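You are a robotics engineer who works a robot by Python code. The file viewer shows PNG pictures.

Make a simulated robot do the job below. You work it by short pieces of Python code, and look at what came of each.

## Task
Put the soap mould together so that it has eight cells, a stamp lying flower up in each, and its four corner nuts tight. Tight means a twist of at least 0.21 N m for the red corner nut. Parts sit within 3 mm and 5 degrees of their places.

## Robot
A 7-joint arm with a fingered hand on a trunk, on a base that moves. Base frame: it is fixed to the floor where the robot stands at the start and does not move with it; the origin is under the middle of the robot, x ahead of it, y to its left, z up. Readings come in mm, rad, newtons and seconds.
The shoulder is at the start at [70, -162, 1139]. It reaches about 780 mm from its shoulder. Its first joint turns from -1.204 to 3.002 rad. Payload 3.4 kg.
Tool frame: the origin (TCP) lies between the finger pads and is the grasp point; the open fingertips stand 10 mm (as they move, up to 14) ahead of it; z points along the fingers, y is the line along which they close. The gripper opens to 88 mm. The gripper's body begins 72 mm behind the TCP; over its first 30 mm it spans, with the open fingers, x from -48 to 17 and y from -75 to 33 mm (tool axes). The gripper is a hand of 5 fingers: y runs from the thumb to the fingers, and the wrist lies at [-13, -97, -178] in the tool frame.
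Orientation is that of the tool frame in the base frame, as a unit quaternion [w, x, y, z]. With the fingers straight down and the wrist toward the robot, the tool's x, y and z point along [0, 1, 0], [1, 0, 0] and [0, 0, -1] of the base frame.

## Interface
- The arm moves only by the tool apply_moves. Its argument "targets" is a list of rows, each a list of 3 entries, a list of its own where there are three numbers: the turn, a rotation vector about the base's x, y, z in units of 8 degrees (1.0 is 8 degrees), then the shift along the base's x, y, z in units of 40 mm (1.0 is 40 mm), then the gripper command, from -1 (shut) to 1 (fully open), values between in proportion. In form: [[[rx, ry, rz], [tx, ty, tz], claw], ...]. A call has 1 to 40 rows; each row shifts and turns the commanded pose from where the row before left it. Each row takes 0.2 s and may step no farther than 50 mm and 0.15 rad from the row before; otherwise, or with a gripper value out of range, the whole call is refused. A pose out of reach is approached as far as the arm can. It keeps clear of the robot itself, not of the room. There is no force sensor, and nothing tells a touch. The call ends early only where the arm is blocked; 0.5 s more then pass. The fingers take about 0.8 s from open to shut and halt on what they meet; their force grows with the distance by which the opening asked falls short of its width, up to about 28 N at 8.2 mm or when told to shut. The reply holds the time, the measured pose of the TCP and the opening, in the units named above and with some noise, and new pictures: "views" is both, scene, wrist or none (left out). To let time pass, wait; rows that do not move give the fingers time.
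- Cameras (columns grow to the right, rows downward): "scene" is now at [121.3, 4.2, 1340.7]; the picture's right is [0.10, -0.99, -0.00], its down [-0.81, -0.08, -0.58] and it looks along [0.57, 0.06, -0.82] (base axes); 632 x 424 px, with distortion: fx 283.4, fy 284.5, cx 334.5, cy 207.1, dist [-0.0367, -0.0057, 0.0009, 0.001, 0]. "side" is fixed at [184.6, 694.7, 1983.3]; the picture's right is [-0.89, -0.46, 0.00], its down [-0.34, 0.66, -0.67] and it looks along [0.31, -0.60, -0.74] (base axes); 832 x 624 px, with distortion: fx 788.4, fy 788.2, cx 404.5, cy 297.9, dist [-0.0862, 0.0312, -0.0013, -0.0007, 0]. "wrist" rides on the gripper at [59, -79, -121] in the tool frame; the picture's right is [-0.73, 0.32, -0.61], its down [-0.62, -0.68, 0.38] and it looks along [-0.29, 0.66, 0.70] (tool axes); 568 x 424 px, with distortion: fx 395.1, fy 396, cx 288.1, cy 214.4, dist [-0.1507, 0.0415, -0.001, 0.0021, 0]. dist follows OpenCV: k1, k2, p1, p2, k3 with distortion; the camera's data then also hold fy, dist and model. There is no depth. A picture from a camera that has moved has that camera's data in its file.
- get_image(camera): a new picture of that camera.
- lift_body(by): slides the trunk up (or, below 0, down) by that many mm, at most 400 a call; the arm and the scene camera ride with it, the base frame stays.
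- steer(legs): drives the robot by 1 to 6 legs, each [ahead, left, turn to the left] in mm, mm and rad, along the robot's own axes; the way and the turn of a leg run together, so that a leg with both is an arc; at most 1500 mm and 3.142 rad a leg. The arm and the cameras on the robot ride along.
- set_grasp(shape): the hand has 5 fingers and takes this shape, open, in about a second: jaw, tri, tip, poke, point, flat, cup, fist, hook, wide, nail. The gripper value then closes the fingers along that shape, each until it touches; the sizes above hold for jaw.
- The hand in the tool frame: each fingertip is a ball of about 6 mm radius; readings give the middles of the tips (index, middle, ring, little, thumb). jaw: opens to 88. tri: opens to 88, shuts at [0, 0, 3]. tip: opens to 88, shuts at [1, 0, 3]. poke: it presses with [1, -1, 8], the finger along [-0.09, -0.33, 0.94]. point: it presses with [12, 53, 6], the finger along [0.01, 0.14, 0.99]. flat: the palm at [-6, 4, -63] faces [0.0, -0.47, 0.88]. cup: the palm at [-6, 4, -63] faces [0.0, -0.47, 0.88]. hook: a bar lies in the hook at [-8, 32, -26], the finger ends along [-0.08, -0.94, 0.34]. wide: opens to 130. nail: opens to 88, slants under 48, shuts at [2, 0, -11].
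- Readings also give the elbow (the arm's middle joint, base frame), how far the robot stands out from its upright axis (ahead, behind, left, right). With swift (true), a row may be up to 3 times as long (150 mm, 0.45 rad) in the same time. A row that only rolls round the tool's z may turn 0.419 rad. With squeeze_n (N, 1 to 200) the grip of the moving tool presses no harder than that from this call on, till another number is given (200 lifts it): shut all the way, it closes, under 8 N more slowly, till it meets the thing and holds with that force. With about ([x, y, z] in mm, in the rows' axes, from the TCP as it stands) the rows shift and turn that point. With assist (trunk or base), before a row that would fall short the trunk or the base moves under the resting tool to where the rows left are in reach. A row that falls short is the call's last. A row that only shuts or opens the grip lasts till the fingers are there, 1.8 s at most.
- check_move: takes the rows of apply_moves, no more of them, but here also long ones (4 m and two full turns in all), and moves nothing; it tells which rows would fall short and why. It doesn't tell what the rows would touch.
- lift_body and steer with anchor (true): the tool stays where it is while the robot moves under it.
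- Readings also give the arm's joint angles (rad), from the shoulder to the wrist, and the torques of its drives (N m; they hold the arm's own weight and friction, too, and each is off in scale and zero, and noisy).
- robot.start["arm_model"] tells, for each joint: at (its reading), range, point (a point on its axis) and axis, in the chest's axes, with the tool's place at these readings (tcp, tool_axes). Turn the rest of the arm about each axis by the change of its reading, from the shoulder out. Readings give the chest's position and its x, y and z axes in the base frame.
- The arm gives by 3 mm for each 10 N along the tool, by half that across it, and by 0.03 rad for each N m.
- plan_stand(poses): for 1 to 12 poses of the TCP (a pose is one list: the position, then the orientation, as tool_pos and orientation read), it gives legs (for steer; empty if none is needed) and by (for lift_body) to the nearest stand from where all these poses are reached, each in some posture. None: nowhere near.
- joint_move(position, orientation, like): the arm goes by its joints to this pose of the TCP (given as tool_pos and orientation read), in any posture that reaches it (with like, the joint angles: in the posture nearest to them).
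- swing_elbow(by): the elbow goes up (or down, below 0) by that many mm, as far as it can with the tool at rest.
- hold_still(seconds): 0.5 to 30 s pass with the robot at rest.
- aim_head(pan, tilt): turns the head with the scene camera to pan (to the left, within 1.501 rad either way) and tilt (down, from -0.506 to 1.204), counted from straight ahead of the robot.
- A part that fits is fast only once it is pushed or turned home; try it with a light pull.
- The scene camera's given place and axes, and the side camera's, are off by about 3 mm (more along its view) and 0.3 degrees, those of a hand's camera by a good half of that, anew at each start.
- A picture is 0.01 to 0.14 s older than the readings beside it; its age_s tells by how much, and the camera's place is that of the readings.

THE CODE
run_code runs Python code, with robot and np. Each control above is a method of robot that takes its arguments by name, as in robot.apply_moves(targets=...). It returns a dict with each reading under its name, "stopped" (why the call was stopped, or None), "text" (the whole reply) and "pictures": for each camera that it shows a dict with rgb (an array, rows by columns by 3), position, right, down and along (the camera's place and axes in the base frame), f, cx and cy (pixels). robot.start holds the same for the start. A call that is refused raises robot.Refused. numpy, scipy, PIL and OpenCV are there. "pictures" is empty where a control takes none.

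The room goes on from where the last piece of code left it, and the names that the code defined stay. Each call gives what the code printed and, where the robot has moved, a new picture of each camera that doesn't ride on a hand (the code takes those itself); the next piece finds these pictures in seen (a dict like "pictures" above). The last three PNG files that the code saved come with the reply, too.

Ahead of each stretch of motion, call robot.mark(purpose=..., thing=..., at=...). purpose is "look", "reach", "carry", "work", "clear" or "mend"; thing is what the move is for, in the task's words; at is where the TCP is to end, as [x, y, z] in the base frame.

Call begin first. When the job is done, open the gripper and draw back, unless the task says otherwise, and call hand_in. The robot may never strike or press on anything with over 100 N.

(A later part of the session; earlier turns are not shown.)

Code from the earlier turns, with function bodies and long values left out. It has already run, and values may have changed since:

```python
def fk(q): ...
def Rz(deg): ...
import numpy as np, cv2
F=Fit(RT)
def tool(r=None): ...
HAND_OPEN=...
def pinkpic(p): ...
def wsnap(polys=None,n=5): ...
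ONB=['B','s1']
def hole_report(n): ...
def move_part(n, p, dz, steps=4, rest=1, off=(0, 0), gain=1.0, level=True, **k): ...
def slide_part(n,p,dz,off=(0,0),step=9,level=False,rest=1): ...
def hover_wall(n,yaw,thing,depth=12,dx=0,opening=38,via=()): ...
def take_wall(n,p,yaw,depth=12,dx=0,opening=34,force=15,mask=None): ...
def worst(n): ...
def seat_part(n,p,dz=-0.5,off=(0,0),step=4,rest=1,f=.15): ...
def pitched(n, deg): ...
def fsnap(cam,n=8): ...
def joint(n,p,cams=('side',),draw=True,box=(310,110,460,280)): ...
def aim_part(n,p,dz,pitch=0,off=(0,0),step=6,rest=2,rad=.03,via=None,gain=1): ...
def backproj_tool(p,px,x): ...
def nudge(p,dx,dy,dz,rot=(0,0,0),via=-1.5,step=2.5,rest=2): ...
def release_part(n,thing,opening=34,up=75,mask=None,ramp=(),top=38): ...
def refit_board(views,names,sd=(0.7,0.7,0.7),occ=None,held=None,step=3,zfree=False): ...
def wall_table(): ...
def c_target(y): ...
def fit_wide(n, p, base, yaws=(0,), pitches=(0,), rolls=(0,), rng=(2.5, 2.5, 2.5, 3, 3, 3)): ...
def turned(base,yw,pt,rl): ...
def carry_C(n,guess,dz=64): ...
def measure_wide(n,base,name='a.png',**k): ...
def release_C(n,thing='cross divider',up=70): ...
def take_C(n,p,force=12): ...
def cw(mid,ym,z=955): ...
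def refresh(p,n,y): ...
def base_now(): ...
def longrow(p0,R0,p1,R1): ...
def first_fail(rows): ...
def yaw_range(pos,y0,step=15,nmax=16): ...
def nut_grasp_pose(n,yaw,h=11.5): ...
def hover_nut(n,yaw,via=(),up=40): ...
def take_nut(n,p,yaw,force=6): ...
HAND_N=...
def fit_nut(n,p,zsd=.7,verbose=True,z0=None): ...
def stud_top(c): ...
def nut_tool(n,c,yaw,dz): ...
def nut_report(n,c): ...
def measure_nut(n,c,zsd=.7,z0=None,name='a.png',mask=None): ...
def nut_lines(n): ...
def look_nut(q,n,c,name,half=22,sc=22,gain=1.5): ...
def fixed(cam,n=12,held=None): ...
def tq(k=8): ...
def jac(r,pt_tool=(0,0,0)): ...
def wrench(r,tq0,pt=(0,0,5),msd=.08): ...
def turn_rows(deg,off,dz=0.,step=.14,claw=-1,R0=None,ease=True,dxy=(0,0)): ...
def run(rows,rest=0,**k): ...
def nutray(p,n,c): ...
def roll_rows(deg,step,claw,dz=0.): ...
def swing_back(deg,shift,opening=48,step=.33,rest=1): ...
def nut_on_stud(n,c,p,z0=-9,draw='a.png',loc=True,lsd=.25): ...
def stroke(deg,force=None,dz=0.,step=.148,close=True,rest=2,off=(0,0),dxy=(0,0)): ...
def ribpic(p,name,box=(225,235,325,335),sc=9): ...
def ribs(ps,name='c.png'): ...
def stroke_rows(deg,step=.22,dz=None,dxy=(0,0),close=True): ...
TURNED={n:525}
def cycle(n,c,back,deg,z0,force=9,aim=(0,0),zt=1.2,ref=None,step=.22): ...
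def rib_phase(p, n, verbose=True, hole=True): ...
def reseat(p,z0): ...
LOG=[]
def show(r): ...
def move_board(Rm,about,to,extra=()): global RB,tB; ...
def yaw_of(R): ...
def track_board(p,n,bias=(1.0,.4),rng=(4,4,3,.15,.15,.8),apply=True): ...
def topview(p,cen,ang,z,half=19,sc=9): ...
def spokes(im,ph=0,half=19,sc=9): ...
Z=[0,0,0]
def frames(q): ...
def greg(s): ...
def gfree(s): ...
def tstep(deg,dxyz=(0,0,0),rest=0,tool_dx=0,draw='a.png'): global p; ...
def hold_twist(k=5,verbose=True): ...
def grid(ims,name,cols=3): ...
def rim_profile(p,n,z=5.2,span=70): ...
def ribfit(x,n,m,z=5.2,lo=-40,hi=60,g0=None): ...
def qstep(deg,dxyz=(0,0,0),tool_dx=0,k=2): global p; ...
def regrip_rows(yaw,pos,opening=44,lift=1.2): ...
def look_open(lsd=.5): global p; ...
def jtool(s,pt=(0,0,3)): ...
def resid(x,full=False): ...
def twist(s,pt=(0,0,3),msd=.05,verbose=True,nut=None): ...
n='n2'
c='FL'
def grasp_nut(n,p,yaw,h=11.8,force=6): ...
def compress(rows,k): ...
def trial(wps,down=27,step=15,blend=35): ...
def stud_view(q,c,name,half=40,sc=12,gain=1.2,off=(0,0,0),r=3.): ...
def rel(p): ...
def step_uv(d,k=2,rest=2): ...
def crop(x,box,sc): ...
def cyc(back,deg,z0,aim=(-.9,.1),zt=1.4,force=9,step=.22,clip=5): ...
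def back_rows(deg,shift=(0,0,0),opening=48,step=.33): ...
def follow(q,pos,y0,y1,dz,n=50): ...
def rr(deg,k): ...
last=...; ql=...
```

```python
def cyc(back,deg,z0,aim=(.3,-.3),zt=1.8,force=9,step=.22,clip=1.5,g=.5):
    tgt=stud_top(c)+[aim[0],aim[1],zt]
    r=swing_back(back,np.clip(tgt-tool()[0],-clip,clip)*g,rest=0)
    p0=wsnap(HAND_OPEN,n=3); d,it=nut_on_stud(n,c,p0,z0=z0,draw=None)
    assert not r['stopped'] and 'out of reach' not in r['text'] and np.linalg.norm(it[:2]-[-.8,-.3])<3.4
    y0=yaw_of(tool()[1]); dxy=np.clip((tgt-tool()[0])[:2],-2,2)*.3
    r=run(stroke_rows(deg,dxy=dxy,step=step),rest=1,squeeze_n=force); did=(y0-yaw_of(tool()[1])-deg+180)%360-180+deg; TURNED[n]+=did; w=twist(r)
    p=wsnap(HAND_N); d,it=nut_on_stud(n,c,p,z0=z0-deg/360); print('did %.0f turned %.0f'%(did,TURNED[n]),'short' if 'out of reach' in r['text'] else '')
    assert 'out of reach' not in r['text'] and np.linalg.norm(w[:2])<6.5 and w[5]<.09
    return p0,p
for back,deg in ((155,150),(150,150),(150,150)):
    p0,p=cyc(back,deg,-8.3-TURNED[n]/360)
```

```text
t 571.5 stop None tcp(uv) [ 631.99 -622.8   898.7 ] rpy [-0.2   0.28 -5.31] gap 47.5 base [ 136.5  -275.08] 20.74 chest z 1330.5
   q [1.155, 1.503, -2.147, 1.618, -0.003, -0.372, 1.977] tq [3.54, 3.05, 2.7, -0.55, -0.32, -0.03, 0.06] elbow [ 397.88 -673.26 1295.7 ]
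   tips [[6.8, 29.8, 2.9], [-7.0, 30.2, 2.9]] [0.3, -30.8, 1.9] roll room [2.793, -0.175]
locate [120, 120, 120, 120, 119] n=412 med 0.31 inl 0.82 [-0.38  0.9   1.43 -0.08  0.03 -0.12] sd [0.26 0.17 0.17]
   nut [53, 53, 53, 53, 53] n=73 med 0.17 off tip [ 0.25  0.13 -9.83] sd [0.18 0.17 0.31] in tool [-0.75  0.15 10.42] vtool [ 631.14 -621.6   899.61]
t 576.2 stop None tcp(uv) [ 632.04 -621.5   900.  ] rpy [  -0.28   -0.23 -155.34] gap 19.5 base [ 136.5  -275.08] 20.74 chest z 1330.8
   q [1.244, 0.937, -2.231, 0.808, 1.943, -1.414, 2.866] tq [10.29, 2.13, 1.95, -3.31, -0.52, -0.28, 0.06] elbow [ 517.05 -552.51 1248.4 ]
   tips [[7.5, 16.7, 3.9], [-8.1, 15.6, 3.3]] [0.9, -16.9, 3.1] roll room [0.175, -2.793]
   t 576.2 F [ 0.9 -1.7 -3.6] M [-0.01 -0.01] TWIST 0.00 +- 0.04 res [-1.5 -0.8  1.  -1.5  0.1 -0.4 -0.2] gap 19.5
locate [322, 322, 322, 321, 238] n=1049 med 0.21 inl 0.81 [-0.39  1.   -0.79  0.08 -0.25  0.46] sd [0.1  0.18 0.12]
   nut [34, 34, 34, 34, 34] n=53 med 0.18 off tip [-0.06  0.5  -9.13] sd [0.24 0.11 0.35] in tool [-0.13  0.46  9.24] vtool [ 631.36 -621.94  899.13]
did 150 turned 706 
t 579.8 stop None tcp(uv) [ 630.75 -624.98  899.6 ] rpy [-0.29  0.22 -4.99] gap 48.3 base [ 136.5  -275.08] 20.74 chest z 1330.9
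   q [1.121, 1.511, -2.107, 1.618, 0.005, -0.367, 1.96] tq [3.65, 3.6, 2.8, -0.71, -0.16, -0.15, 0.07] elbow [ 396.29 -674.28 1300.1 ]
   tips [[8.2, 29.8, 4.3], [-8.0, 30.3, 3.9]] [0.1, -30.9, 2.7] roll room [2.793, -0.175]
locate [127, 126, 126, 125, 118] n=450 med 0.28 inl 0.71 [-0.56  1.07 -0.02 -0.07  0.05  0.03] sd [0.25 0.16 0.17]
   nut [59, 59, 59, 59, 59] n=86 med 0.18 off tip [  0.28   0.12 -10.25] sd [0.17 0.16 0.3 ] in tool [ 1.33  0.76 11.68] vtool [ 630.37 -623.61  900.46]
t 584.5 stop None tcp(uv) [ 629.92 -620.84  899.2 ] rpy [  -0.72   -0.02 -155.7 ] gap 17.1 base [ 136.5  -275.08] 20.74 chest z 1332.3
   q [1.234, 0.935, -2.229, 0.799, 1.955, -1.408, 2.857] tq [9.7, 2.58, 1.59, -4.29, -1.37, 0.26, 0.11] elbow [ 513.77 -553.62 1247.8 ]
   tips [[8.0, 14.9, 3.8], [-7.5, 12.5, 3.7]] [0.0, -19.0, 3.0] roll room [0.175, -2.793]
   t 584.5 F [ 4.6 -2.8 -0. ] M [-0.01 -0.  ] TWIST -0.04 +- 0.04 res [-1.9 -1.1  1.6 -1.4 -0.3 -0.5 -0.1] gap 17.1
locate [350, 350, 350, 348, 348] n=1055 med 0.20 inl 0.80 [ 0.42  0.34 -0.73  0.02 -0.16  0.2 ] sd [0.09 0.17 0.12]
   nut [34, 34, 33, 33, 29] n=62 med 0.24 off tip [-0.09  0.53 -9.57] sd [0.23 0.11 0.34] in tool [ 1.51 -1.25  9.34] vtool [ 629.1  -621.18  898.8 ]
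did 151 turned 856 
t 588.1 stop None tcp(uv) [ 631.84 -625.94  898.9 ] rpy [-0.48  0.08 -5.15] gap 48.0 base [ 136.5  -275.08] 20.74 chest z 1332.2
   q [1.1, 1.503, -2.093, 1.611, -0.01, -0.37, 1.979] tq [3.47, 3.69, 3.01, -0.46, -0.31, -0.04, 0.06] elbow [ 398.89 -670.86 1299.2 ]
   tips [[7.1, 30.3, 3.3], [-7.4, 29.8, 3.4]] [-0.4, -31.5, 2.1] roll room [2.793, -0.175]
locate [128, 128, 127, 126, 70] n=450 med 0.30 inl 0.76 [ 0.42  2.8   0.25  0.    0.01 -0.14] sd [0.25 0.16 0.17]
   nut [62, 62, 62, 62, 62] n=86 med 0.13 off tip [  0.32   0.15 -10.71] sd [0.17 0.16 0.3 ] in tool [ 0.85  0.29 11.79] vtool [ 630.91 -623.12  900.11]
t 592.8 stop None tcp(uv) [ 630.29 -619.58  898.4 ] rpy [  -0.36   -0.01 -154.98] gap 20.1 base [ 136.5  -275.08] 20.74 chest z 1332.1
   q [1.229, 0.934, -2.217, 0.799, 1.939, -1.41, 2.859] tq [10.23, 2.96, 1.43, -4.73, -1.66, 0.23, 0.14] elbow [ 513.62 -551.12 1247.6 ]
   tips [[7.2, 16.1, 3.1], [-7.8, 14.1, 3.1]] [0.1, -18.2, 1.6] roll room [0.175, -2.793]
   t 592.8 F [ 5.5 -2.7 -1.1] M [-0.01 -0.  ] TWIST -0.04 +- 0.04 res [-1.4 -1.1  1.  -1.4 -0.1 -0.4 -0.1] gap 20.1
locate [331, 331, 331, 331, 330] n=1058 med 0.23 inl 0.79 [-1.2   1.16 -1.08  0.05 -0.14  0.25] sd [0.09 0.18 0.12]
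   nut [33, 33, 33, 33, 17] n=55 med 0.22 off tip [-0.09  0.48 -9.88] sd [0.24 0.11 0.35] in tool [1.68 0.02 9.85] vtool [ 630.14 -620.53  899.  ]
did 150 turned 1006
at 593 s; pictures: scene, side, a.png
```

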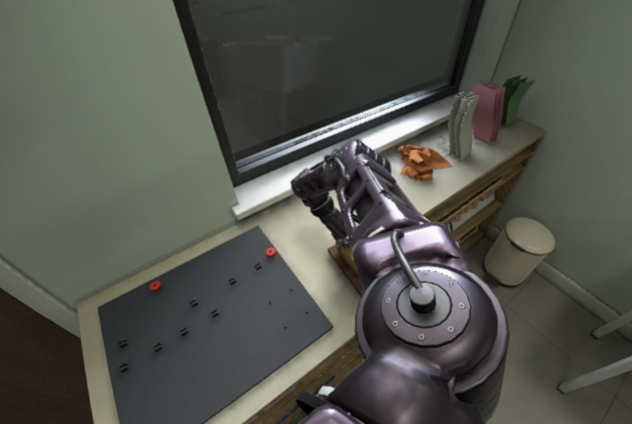

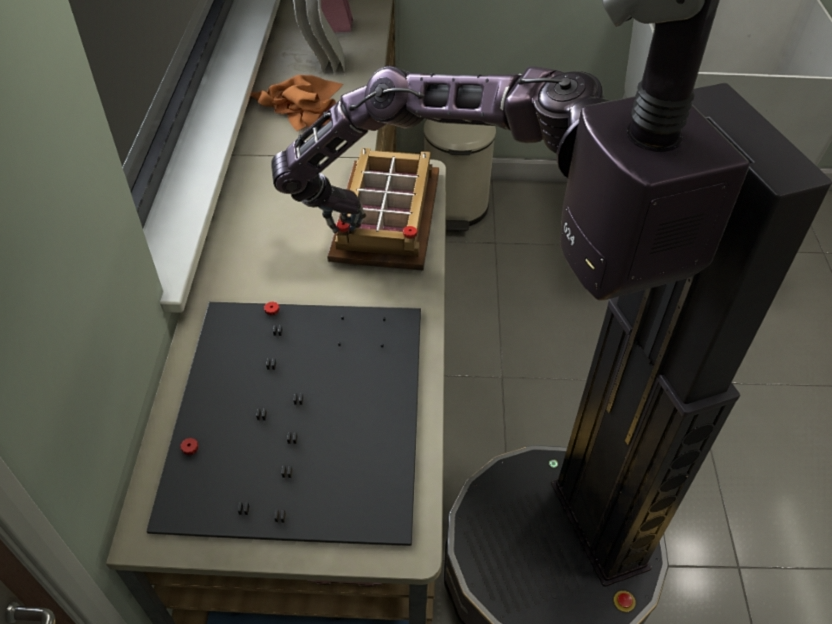

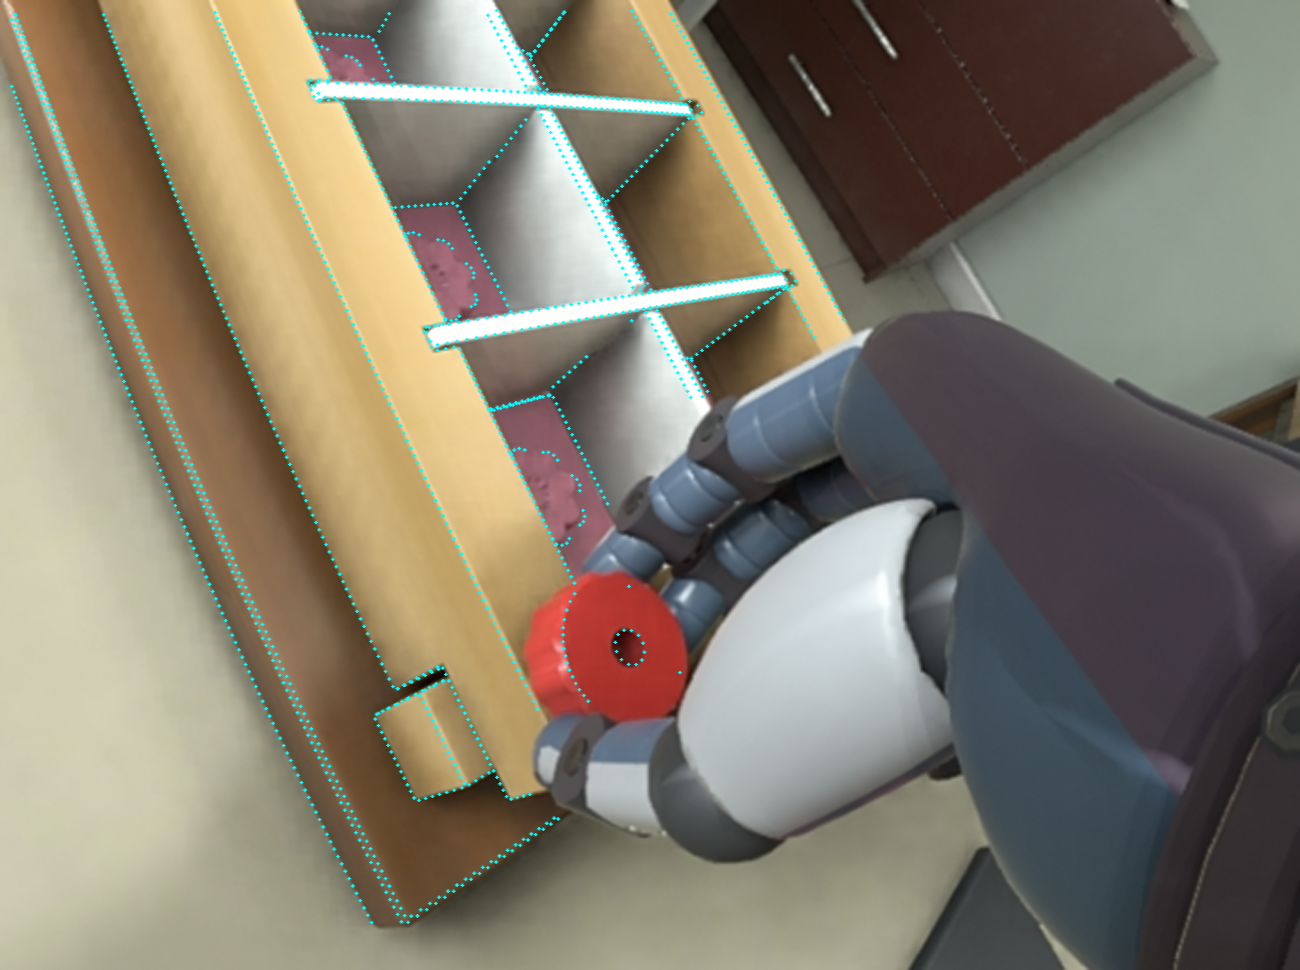

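```python
def cyc2(back,deg,z0,sb,ss,force=9):
    r=swing_back(back,np.array(sb,float),rest=0)
    p0=wsnap(HAND_OPEN,n=3); d,it=nut_on_stud(n,c,p0,z0=z0,draw=None)
    assert not r['stopped'] and 'out of reach' not in r['text'] and np.linalg.norm(it[:2]-[-.8,-.3])<3.4
    y0=yaw_of(tool()[1])
    r=stroke(deg,force,dz=ss[2],step=.148,rest=1,dxy=ss[:2]); did=(y0-yaw_of(tool()[1])-deg+180)%360-180+deg; TURNED[n]+=did; w=twist(r)
    p=wsnap(HAND_N); d,it=nut_on_stud(n,c,p,z0=z0-deg/360); print('did %.0f turned %.0f'%(did,TURNED[n]),'short' if 'out of reach' in r['text'] else '')
    assert 'out of reach' not in r['text'] and np.linalg.norm(w[:2])<6.5 and w[5]<.09
    return p0,p
p0,p=cyc2(150,150,-11,(0,.5,1.6),(1.0,-2.5,-.4))
p0,p=cyc2(150,150,-11.4,(-1,2.5,.4),(1.0,-2.5,-.4))
```

```text
t 596.4 stop None tcp(uv) [ 630.6 -622.7  900.6] rpy [-0.36  0.31 -5.31] gap 48.1 base [ 136.5  -275.08] 20.74 chest z 1330.9
   q [1.114, 1.508, -2.098, 1.621, 0.019, -0.375, 1.948] tq [3.71, 3.44, 2.7, -0.54, -0.18, -0.12, 0.07] elbow [ 397.74 -674.96 1299.  ]
   tips [[7.3, 29.2, 2.9], [-8.4, 29.7, 3.2]] [0.7, -31.3, 2.7] roll room [2.793, -0.175]
locate [128, 127, 127, 127, 83] n=393 med 0.24 inl 0.87 [-1.29  1.99  0.09 -0.06  0.06  0.02] sd [0.25 0.17 0.17]
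   nut [59, 59, 58, 58, 58] n=85 med 0.18 off tip [  0.34   0.11 -11.05] sd [0.18 0.16 0.31] in tool [-0.43  0.73 12.92] vtool [ 630.65 -621.86  900.89]
t 602.4 stop None tcp(uv) [ 632.82 -623.85  900.5 ] rpy [  -0.61   -0.34 -155.34] gap 18.7 base [ 136.5  -275.08] 20.74 chest z 1330.1
   q [1.257, 0.927, -2.267, 0.782, 1.977, -1.419, 2.838] tq [11.52, 2.62, 1.86, -3.47, -0.99, 0.21, 0.13] elbow [ 515.25 -553.76 1249.  ]
   tips [[6.3, 14.6, 5.2], [-7.9, 16.0, 2.8]] [-0.7, -17.5, 1.5] roll room [0.175, -2.793]
   t 602.4 F [ 3.  -3.6 -2. ] M [0.   0.02] TWIST 0.00 +- 0.04 res [ 0.9  1.3  0.4  2.1 -0.7  0.2  0.5] gap 18.7
locate [313, 313, 313, 312, 310] n=1063 med 0.24 inl 0.77 [-0.1   1.31 -0.41  0.07 -0.24  0.28] sd [0.1  0.19 0.13]
   nut [39, 39, 39, 39, 39] n=76 med 0.31 off tip [ -0.15   0.61 -10.88] sd [0.23 0.1  0.29] in tool [-2.92 -0.   13.16] vtool [ 632.11 -624.59  901.28]
did 150 turned 1156 
t 606.0 stop None tcp(uv) [ 632.02 -622.49  902.5 ] rpy [-0.29  0.22 -5.4 ] gap 48.3 base [ 136.5  -275.08] 20.74 chest z 1329.1
   q [1.164, 1.517, -2.138, 1.635, 0.045, -0.38, 1.922] tq [3.45, 3.48, 2.95, 0.19, -0.31, -0.1, 0.04] elbow [ 395.97 -674.02 1298.8 ]
   tips [[7.3, 30.5, 3.0], [-7.9, 30.1, 2.7]] [0.0, -31.7, 1.4] roll room [2.793, -0.175]
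locate [124, 124, 124, 124, 56] n=407 med 0.24 inl 0.86 [-0.58  2.24 -0.49 -0.09  0.06  0.02] sd [0.26 0.17 0.17]
   nut [61, 61, 61, 61, 61] n=89 med 0.20 off tip [  0.3    0.15 -11.3 ] sd [0.18 0.16 0.3 ] in tool [-1.09  0.69 15.04] vtool [ 630.71 -621.14  902.76]
t 611.9 stop None tcp(uv) [ 632.83 -624.3   902.4 ] rpy [  -0.4    0.1 -155.6] gap 21.3 base [ 136.5  -275.08] 20.74 chest z 1333.2
   q [1.241, 0.929, -2.25, 0.778, 1.972, -1.408, 2.84] tq [9.47, 3.05, 0.75, -4.14, -1.38, 0.26, 0.16] elbow [ 514.97 -553.19 1249.4 ]
   tips [[6.6, 14.5, 2.9], [-7.4, 16.4, 3.3]] [-1.0, -17.8, 1.5] roll room [0.175, -2.793]
   t 611.9 F [ 5.1 -1.5  1.5] M [-0. -0.] TWIST 0.01 +- 0.04 res [ 0.3 -0.6 -0.9 -0.5  0.4  0.  -0.1] gap 21.3
locate [344, 344, 344, 343, 143] n=1070 med 0.22 inl 0.81 [ 0.2   0.06 -0.83  0.04 -0.24  0.31] sd [0.1  0.18 0.12]
   nut [37, 37, 36, 36, 32] n=76 med 0.40 off tip [ -0.21   0.68 -11.66] sd [0.23 0.09 0.28] in tool [-2.47 -0.1  13.67] vtool [ 631.65 -624.17  901.02]
did 150 turned 1306
at 612 s; pictures: scene, side, a.png
```

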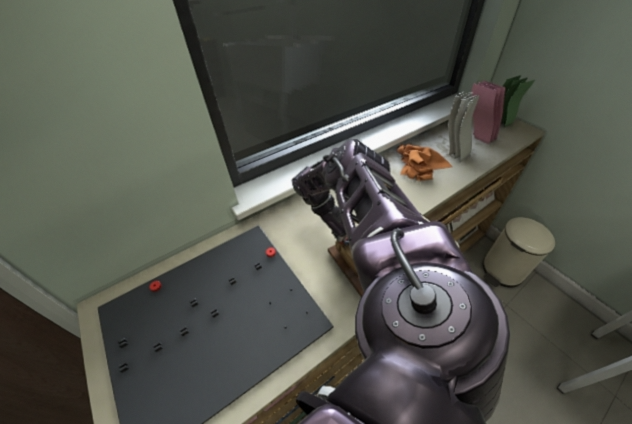

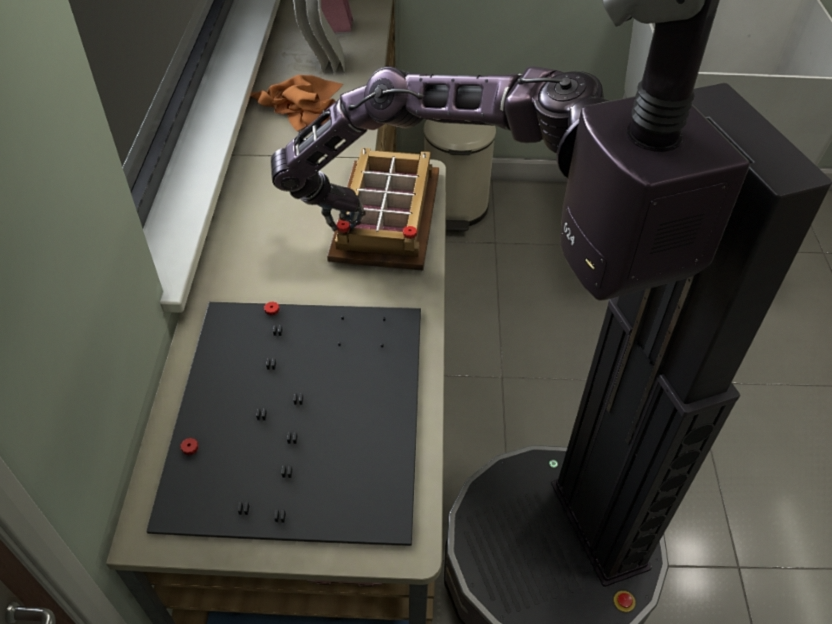

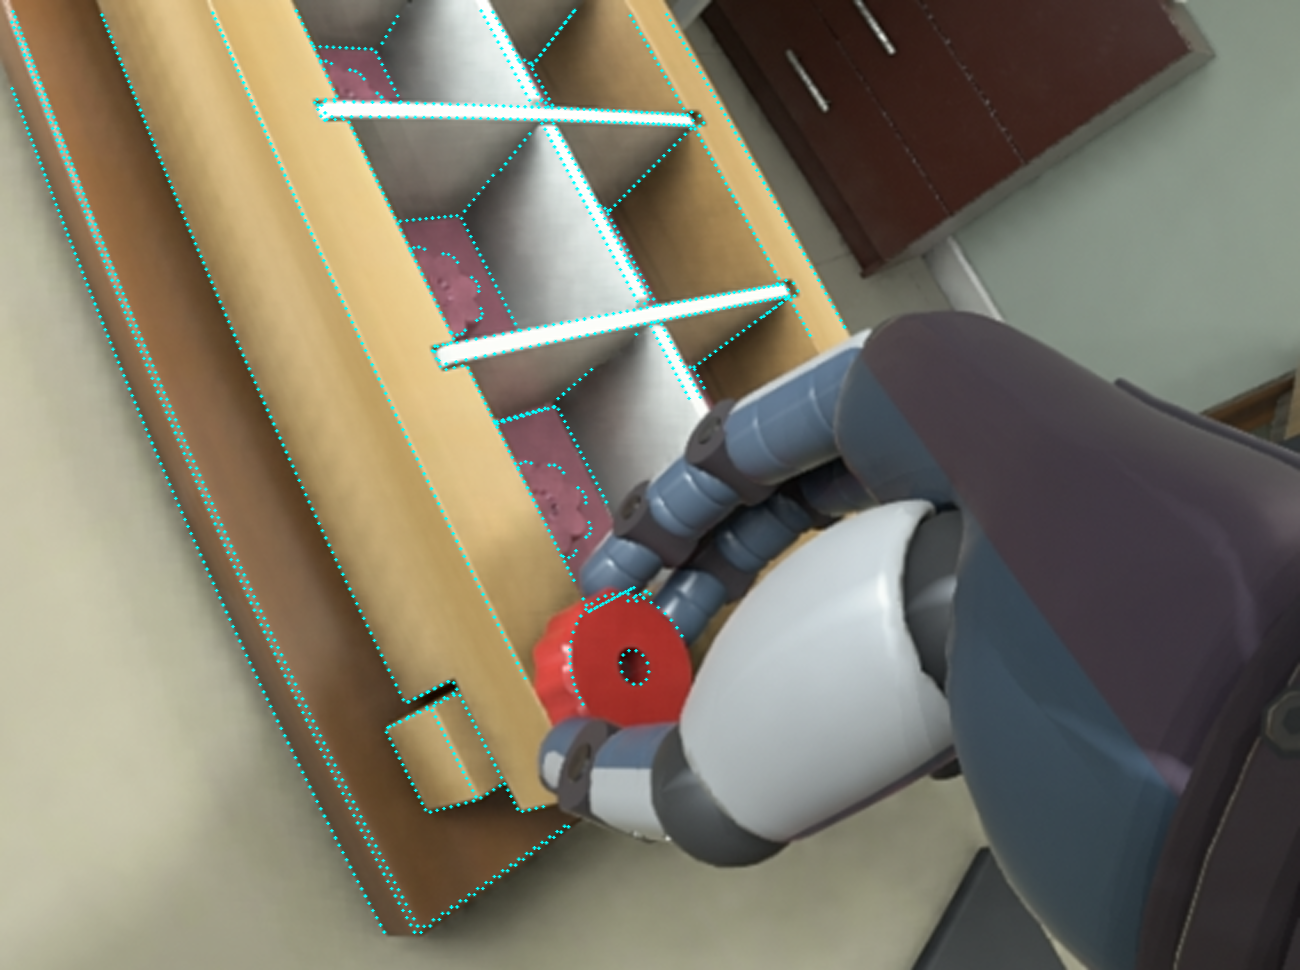

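```python
p0,p=cyc2(150,150,-11.7,(-1,2.0,-1.0),(.2,-1.0,-.5))
```

```text
t 615.4 stop None tcp(uv) [ 629.5  -623.62  900.1 ] rpy [-0.57  0.02 -5.31] gap 47.0 base [ 136.5  -275.08] 20.74 chest z 1331.4
   q [1.133, 1.511, -2.122, 1.632, -0.003, -0.384, 1.969] tq [3.4, 3.64, 2.91, -0.51, -0.28, -0.03, 0.03] elbow [ 395.89 -672.55 1298.6 ]
   tips [[6.8, 30.7, 3.1], [-7.0, 29.9, 2.6]] [-0.4, -31.9, 2.1] roll room [2.793, -0.175]
locate [116, 116, 115, 114, 58] n=433 med 0.32 inl 0.79 [-0.49  3.14  0.25 -0.04 -0.01 -0.14] sd [0.26 0.17 0.18]
   nut [58, 58, 58, 58, 58] n=81 med 0.16 off tip [  0.29   0.23 -11.8 ] sd [0.17 0.17 0.3 ] in tool [-0.86  2.58 13.37] vtool [ 628.75 -621.09  900.59]
t 621.4 stop None tcp(uv) [ 632.67 -623.23  900.1 ] rpy [  -0.23    0.28 -155.7 ] gap 19.8 base [ 136.5  -275.08] 20.74 chest z 1332.9
   q [1.244, 0.937, -2.238, 0.803, 1.955, -1.407, 2.862] tq [10.79, 2.75, 1.82, -3.39, -0.83, 0.09, 0.09] elbow [ 514.99 -554.08 1252.1 ]
   tips [[6.9, 16.2, 3.0], [-7.3, 16.0, 4.6]] [0.2, -17.1, 2.0] roll room [0.175, -2.793]
   t 621.4 F [ 2.5 -2.8 -1.8] M [ 0.01 -0.  ] TWIST -0.00 +- 0.04 res [ 0.1  1.1  0.3  0.6 -0.1  0.1  0. ] gap 19.8
locate [354, 354, 354, 354, 352] n=1071 med 0.23 inl 0.82 [-0.98  0.31 -0.6   0.03 -0.07  0.22] sd [0.09 0.18 0.12]
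   nut [43, 43, 43, 43, 43] n=80 med 0.31 off tip [ -0.21   0.57 -11.73] sd [0.23 0.09 0.29] in tool [-0.98  0.52 12.9 ] vtool [ 631.53 -622.66  900.19]
did 150 turned 1457
at 621 s; pictures: scene, side, a.png
```

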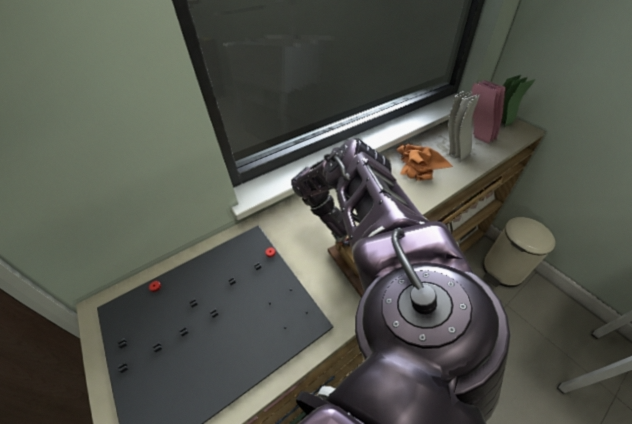

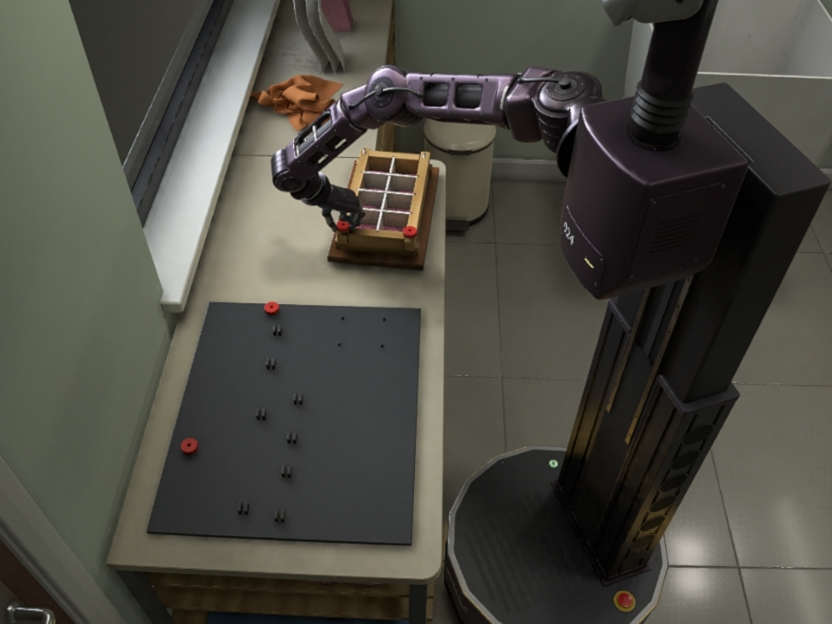

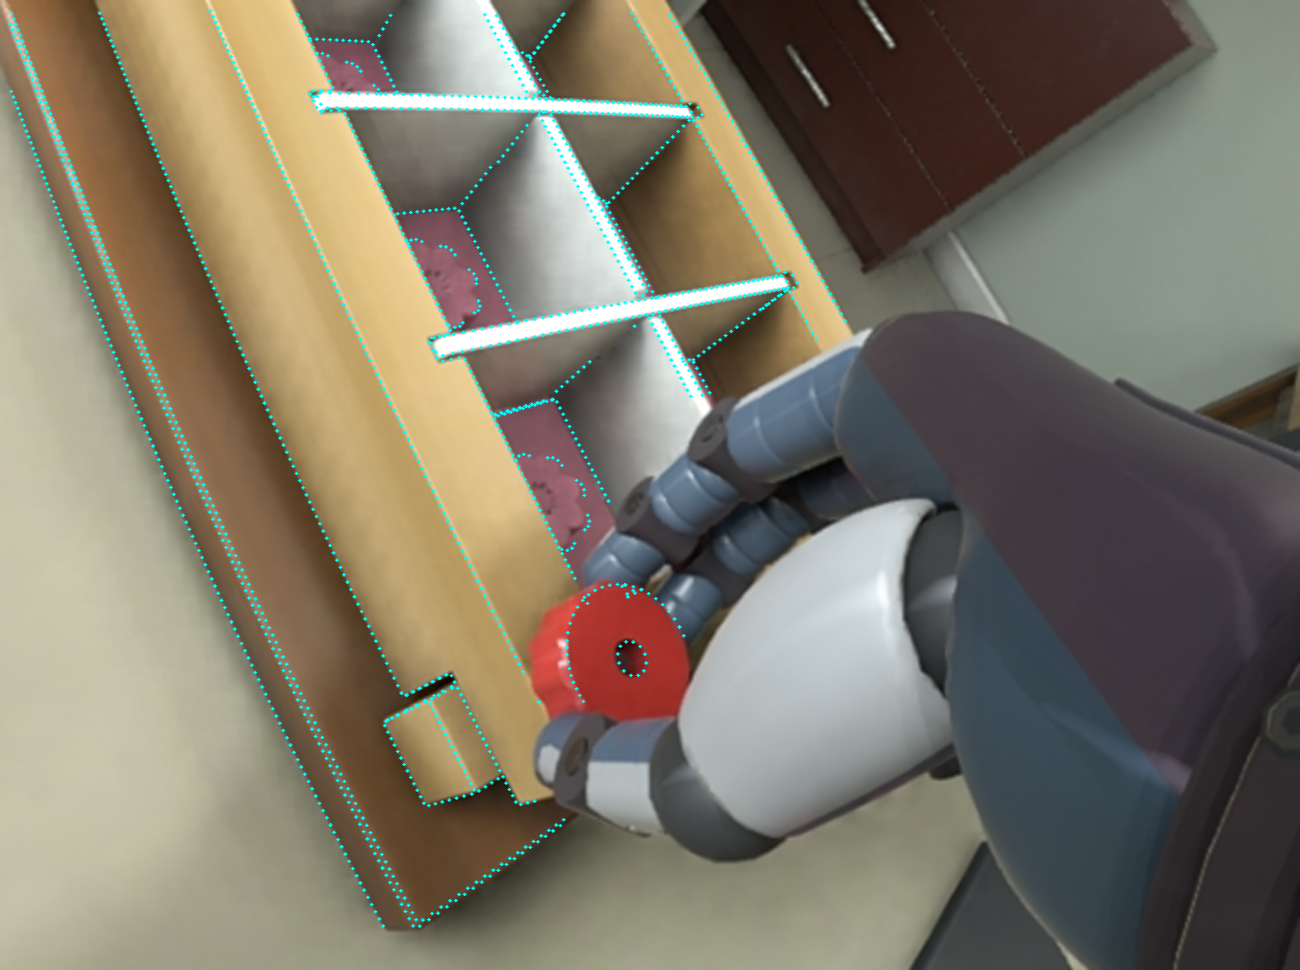

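```python
r=swing_back(150,np.array([.3,1.2,.2]),opening=44,rest=2); twist(r)
it=look_open(); print(tool()[0])
```

```text
t 625.3 stop None tcp(uv) [ 632.3  -622.84  900.4 ] rpy [-0.23  0.12 -5.4 ] gap 44.1 base [ 136.5  -275.08] 20.74 chest z 1332.7
   q [1.112, 1.504, -2.101, 1.625, -0.003, -0.382, 1.977] tq [3.53, 3.9, 2.83, -0.1, -0.25, -0.14, 0.06] elbow [ 397.98 -672.09 1301.5 ]
   tips [[7.1, 28.6, 4.4], [-7.2, 28.8, 2.7]] [-0.3, -28.9, 1.7] roll room [2.793, -0.175]
   t 625.3 F [-0.1 -0.8 -1.2] M [-0.01 -0.01] TWIST 0.04 +- 0.04 res [-1.2 -0.1  0.3  0.7 -0.8 -0.6  0.3] gap 44.1
locate [117, 116, 116, 115, 55] n=434 med 0.25 inl 0.83 [-0.45  2.64 -2.09 -0.12  0.04  0.04] sd [0.26 0.16 0.17]
   nut [62, 62, 62, 62, 62] n=82 med 0.16 off tip [  0.53   0.23 -12.45] sd [0.25 0.23 0.41] in tool [-1.92  0.67 14.27] vtool [ 631.   -620.27  900.83]
   ribs open [7.35 0.21 0.3 ]
[ 632.3  -622.84  900.4 ]
at 625 s; pictures: scene, side
```

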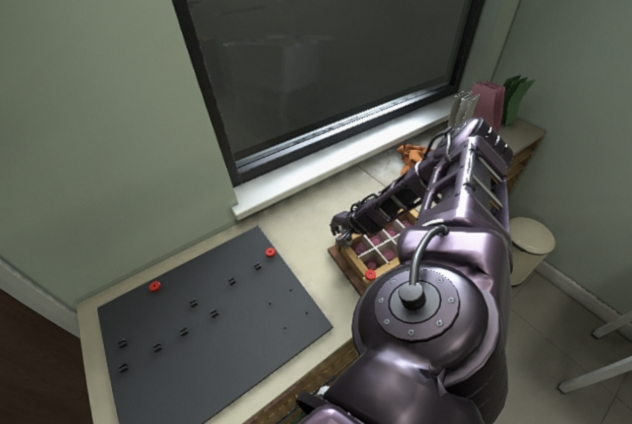

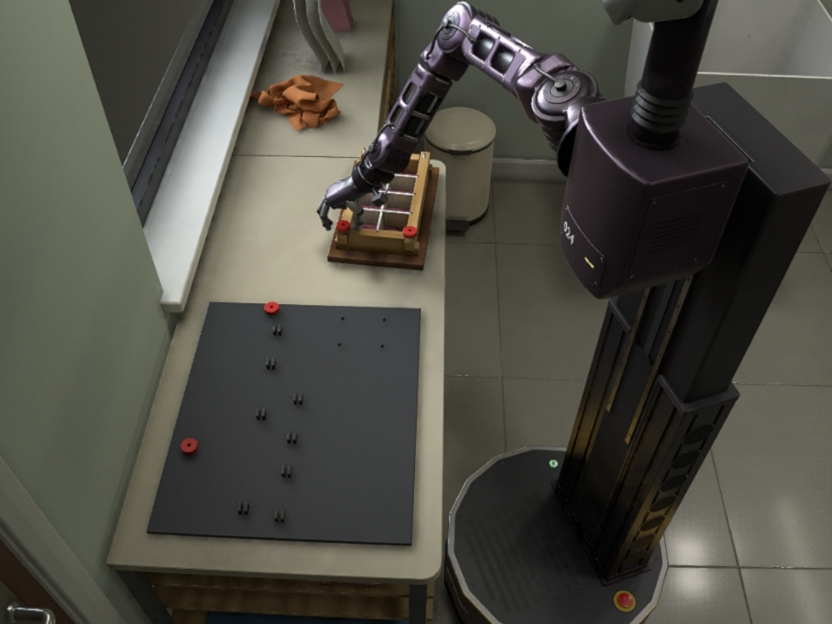

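```python
NXY=np.array(it[:2])
r=run([[Z,[0,0,-1.0/40],32/44-1],[Z,Z,-1]],rest=2,squeeze_n=22); twist(r)
def orbit(deg,off=(-1.5,0)):
    o=tool()[1]@np.array([off[0],off[1],0.]); return o-Rz(-deg)@o
w,it=qstep(24,dxyz=orbit(24),k=1)
if w[5]<.08: w,it=qstep(24,dxyz=orbit(24),k=1)
p_=p; F.draw(p,ONB+[n],'a.png',occ=ONB+[n],gain=1.15)
```

```text
t 627.4 stop None tcp(uv) [ 631.33 -621.61  899.  ] rpy [-0.23  0.12 -5.72] gap 16.4 base [ 136.5  -275.08] 20.74 chest z 1332.7
   q [1.108, 1.499, -2.101, 1.621, -0.01, -0.384, 1.988] tq [4.18, 4.0, 2.86, -0.66, -0.29, -0.18, 0.04] elbow [ 398.24 -671.55 1298.2 ]
   tips [[8.5, 12.8, 3.5], [-8.3, 15.4, 3.2]] [0.4, -17.3, 2.1] roll room [2.793, -0.175]
   t 627.4 F [-0.5  0.2 -0.7] M [-0.    0.01] TWIST 0.01 +- 0.04 res [ 0.3  0.2 -0.3 -0.2 -0.5  0.2  0.3] gap 16.4
yaw -29.4 twist 0.05 [0.05] F [-1.4  0.3 -2.7] My 0.00 nut [-2.4  0.2 13.1] rib 22.7 (a 0.29) tips [ 8.5 12.8  3.5] [-8.3 15.4  3.2] [  0.1 -17.7   1.5] tcp [ 632.8 -622.2  900.3]
yaw -53.3 twist 0.09 [0.09] F [ 0.1  2.9 -0.5] My -0.03 nut [-2.3 -1.1 11.5] rib 25.7 (a 0.35) tips [ 6.7 13.   3.9] [-8.9 14.6  3.1] [  0.1 -17.7   1.5] tcp [ 633.8 -623.   898.6]
at 630 s; pictures: scene, side, a.png
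```

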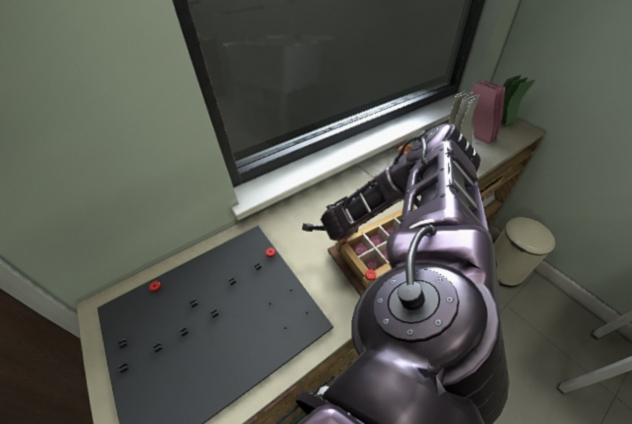

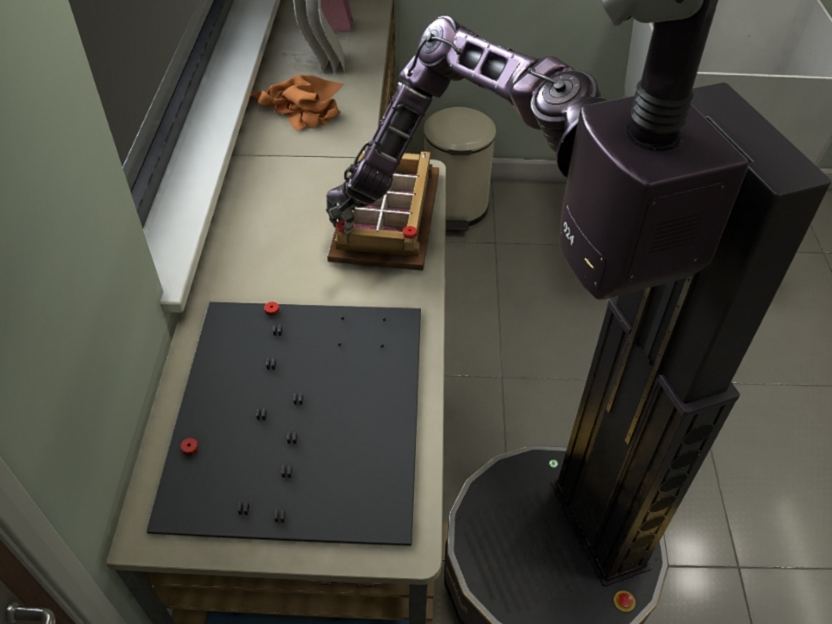

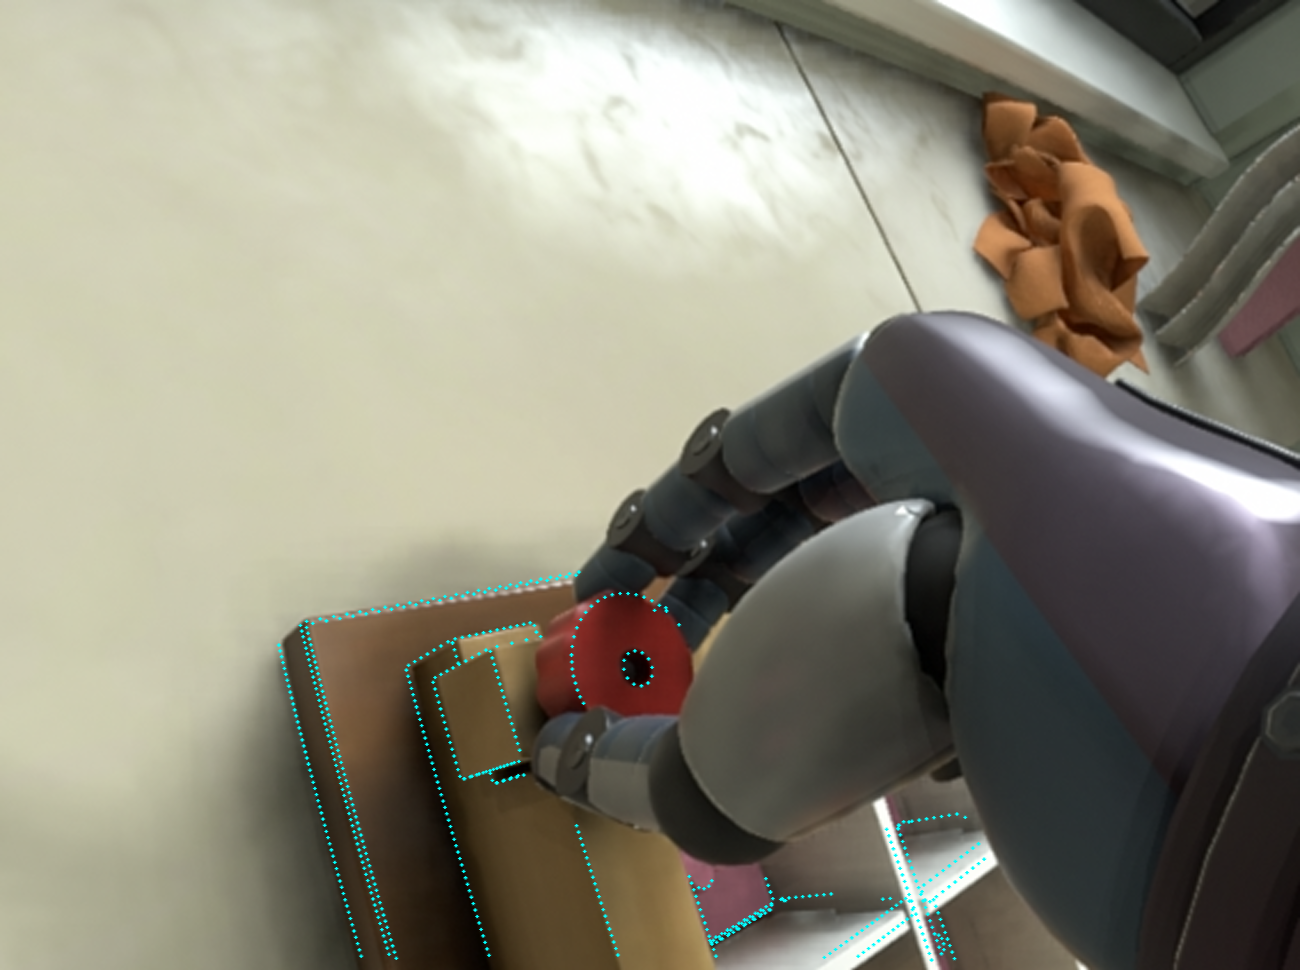

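```python
def tighten_step(deg,it,w,aim=(-1.5,-.2),g=.5,k=1):
    R=tool()[1]; e=np.array(it[:2])-aim; e=np.clip(g*e-.08*np.clip(w[:2],-8,8)*(np.abs(w[:2])>2),-1,1)
    return qstep(deg,dxyz=orbit(deg)+R@np.r_[e,0],k=k)
w,it=tighten_step(16,it,w)
if w[5]<.15: w,it=tighten_step(16,it,w)
F.draw(p,[n],'a.png',occ=ONB+[n],gain=1.15)
```

```text
yaw -69.2 twist 0.12 [0.12] F [-1.   0.9 -2.6] My -0.02 nut [-2.7 -0.9 12.3] rib 9.4 (a 0.35) tips [ 6.7 13.   3.9] [-9.  14.6  3. ] [ -0.7 -18.3   2.2] tcp [ 633.9 -623.2  898.7]
yaw -85.1 twist 0.16 [0.16] F [-3.8 -1.3 -0.7] My -0.02 nut [-3.  -0.9 12.4] rib 24.3 (a 0.35) tips [ 6.7 13.   3.9] [-9.  14.6  3. ] [ -0.7 -18.3   2.2] tcp [ 633.1 -623.4  899.9]
at 631 s; pictures: scene, side, a.png
```

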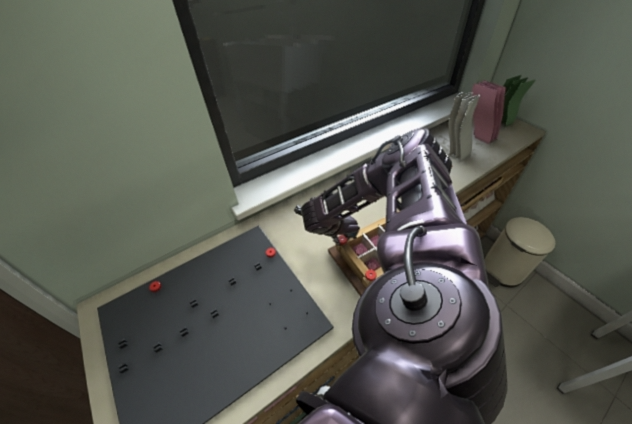

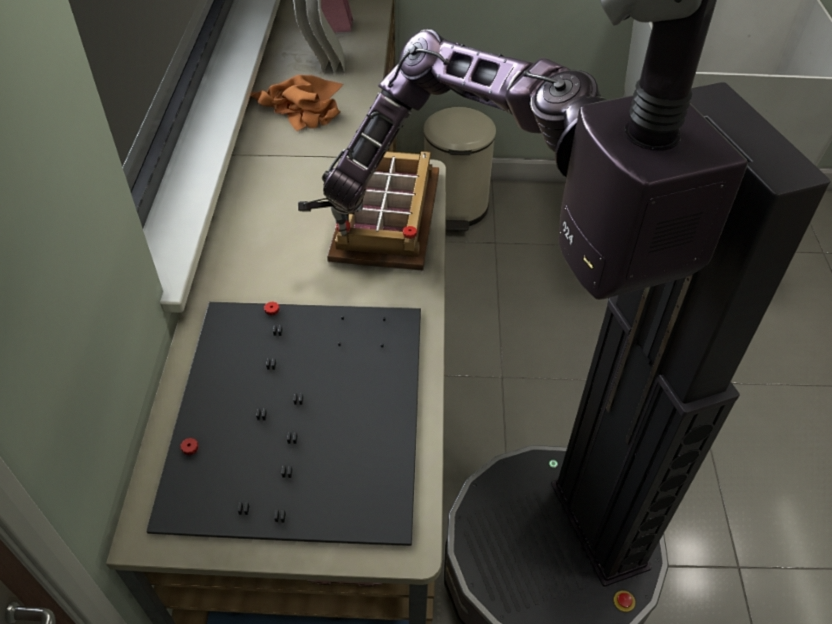

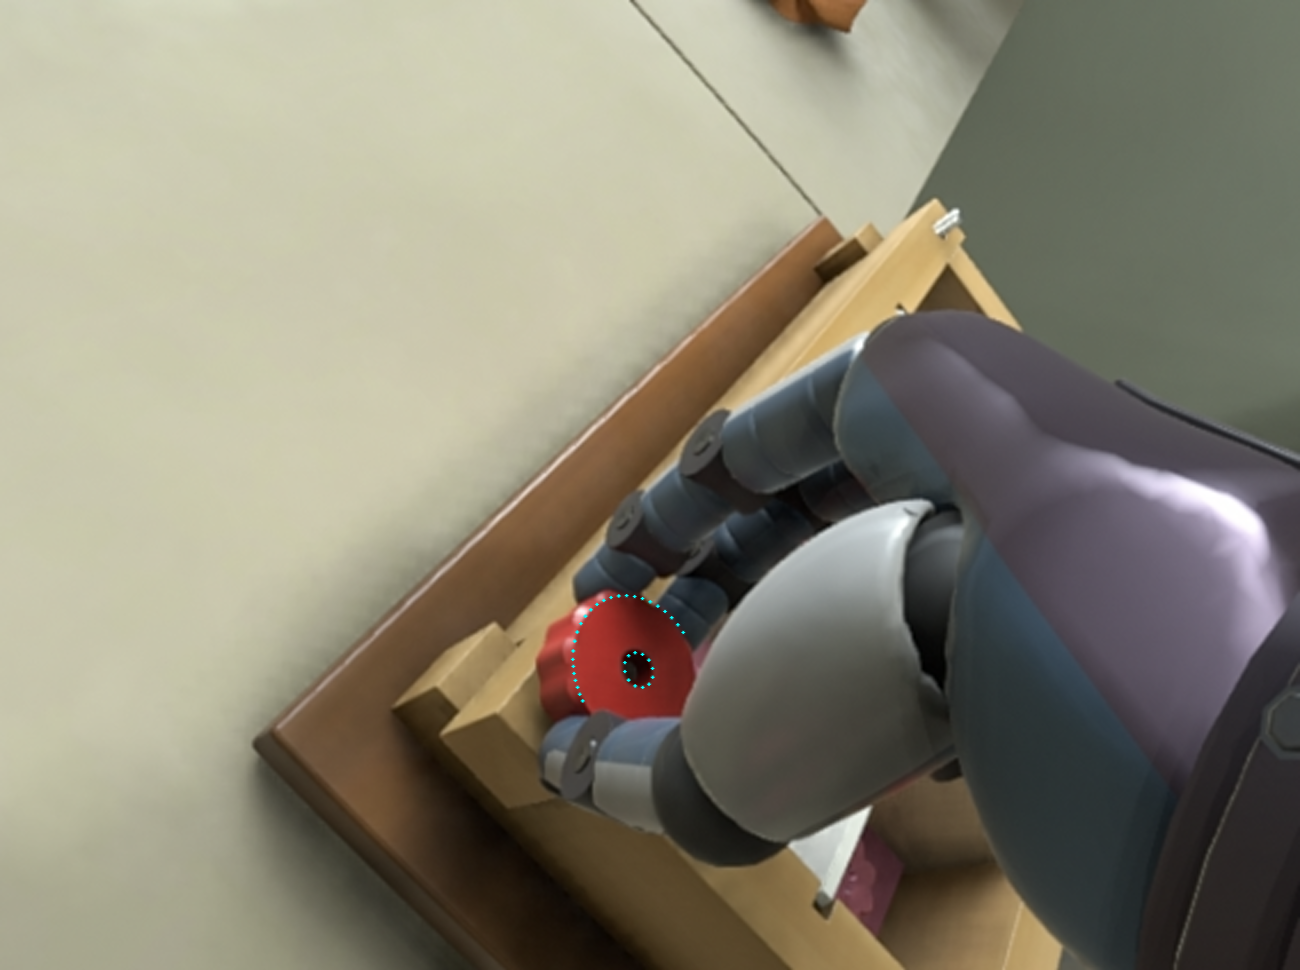

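```python
w,it=tighten_step(12,it,w,g=0)
if it[0]>-4.2 and np.linalg.norm(w[:2])<6: w,it=tighten_step(12,it,w,g=0)
F.draw(p,[n],'a.png',occ=ONB+[n],gain=1.15)
```

```text
yaw -97.4 twist 0.14 [0.14] F [-1.5  0.6 -0.2] My -0.02 nut [-2.2 -0.6 12.7] rib 13.4 (a 0.35) tips [ 9.9 12.   4.2] [-6.6 15.   3.4] [ -0.7 -18.3   2.2] tcp [ 632.4 -624.4  900.3]
yaw -109.3 twist 0.19 [0.19] F [-3.1 -0.3 -1. ] My -0.01 nut [-3.  -0.6 12.5] rib 5.6 (a 0.39) tips [ 8.4 12.2  3.4] [-7.5 15.6  2.7] [ -2.1 -18.3   1.7] tcp [ 634.5 -624.3  900.5]
at 633 s; pictures: scene, side, a.png
```

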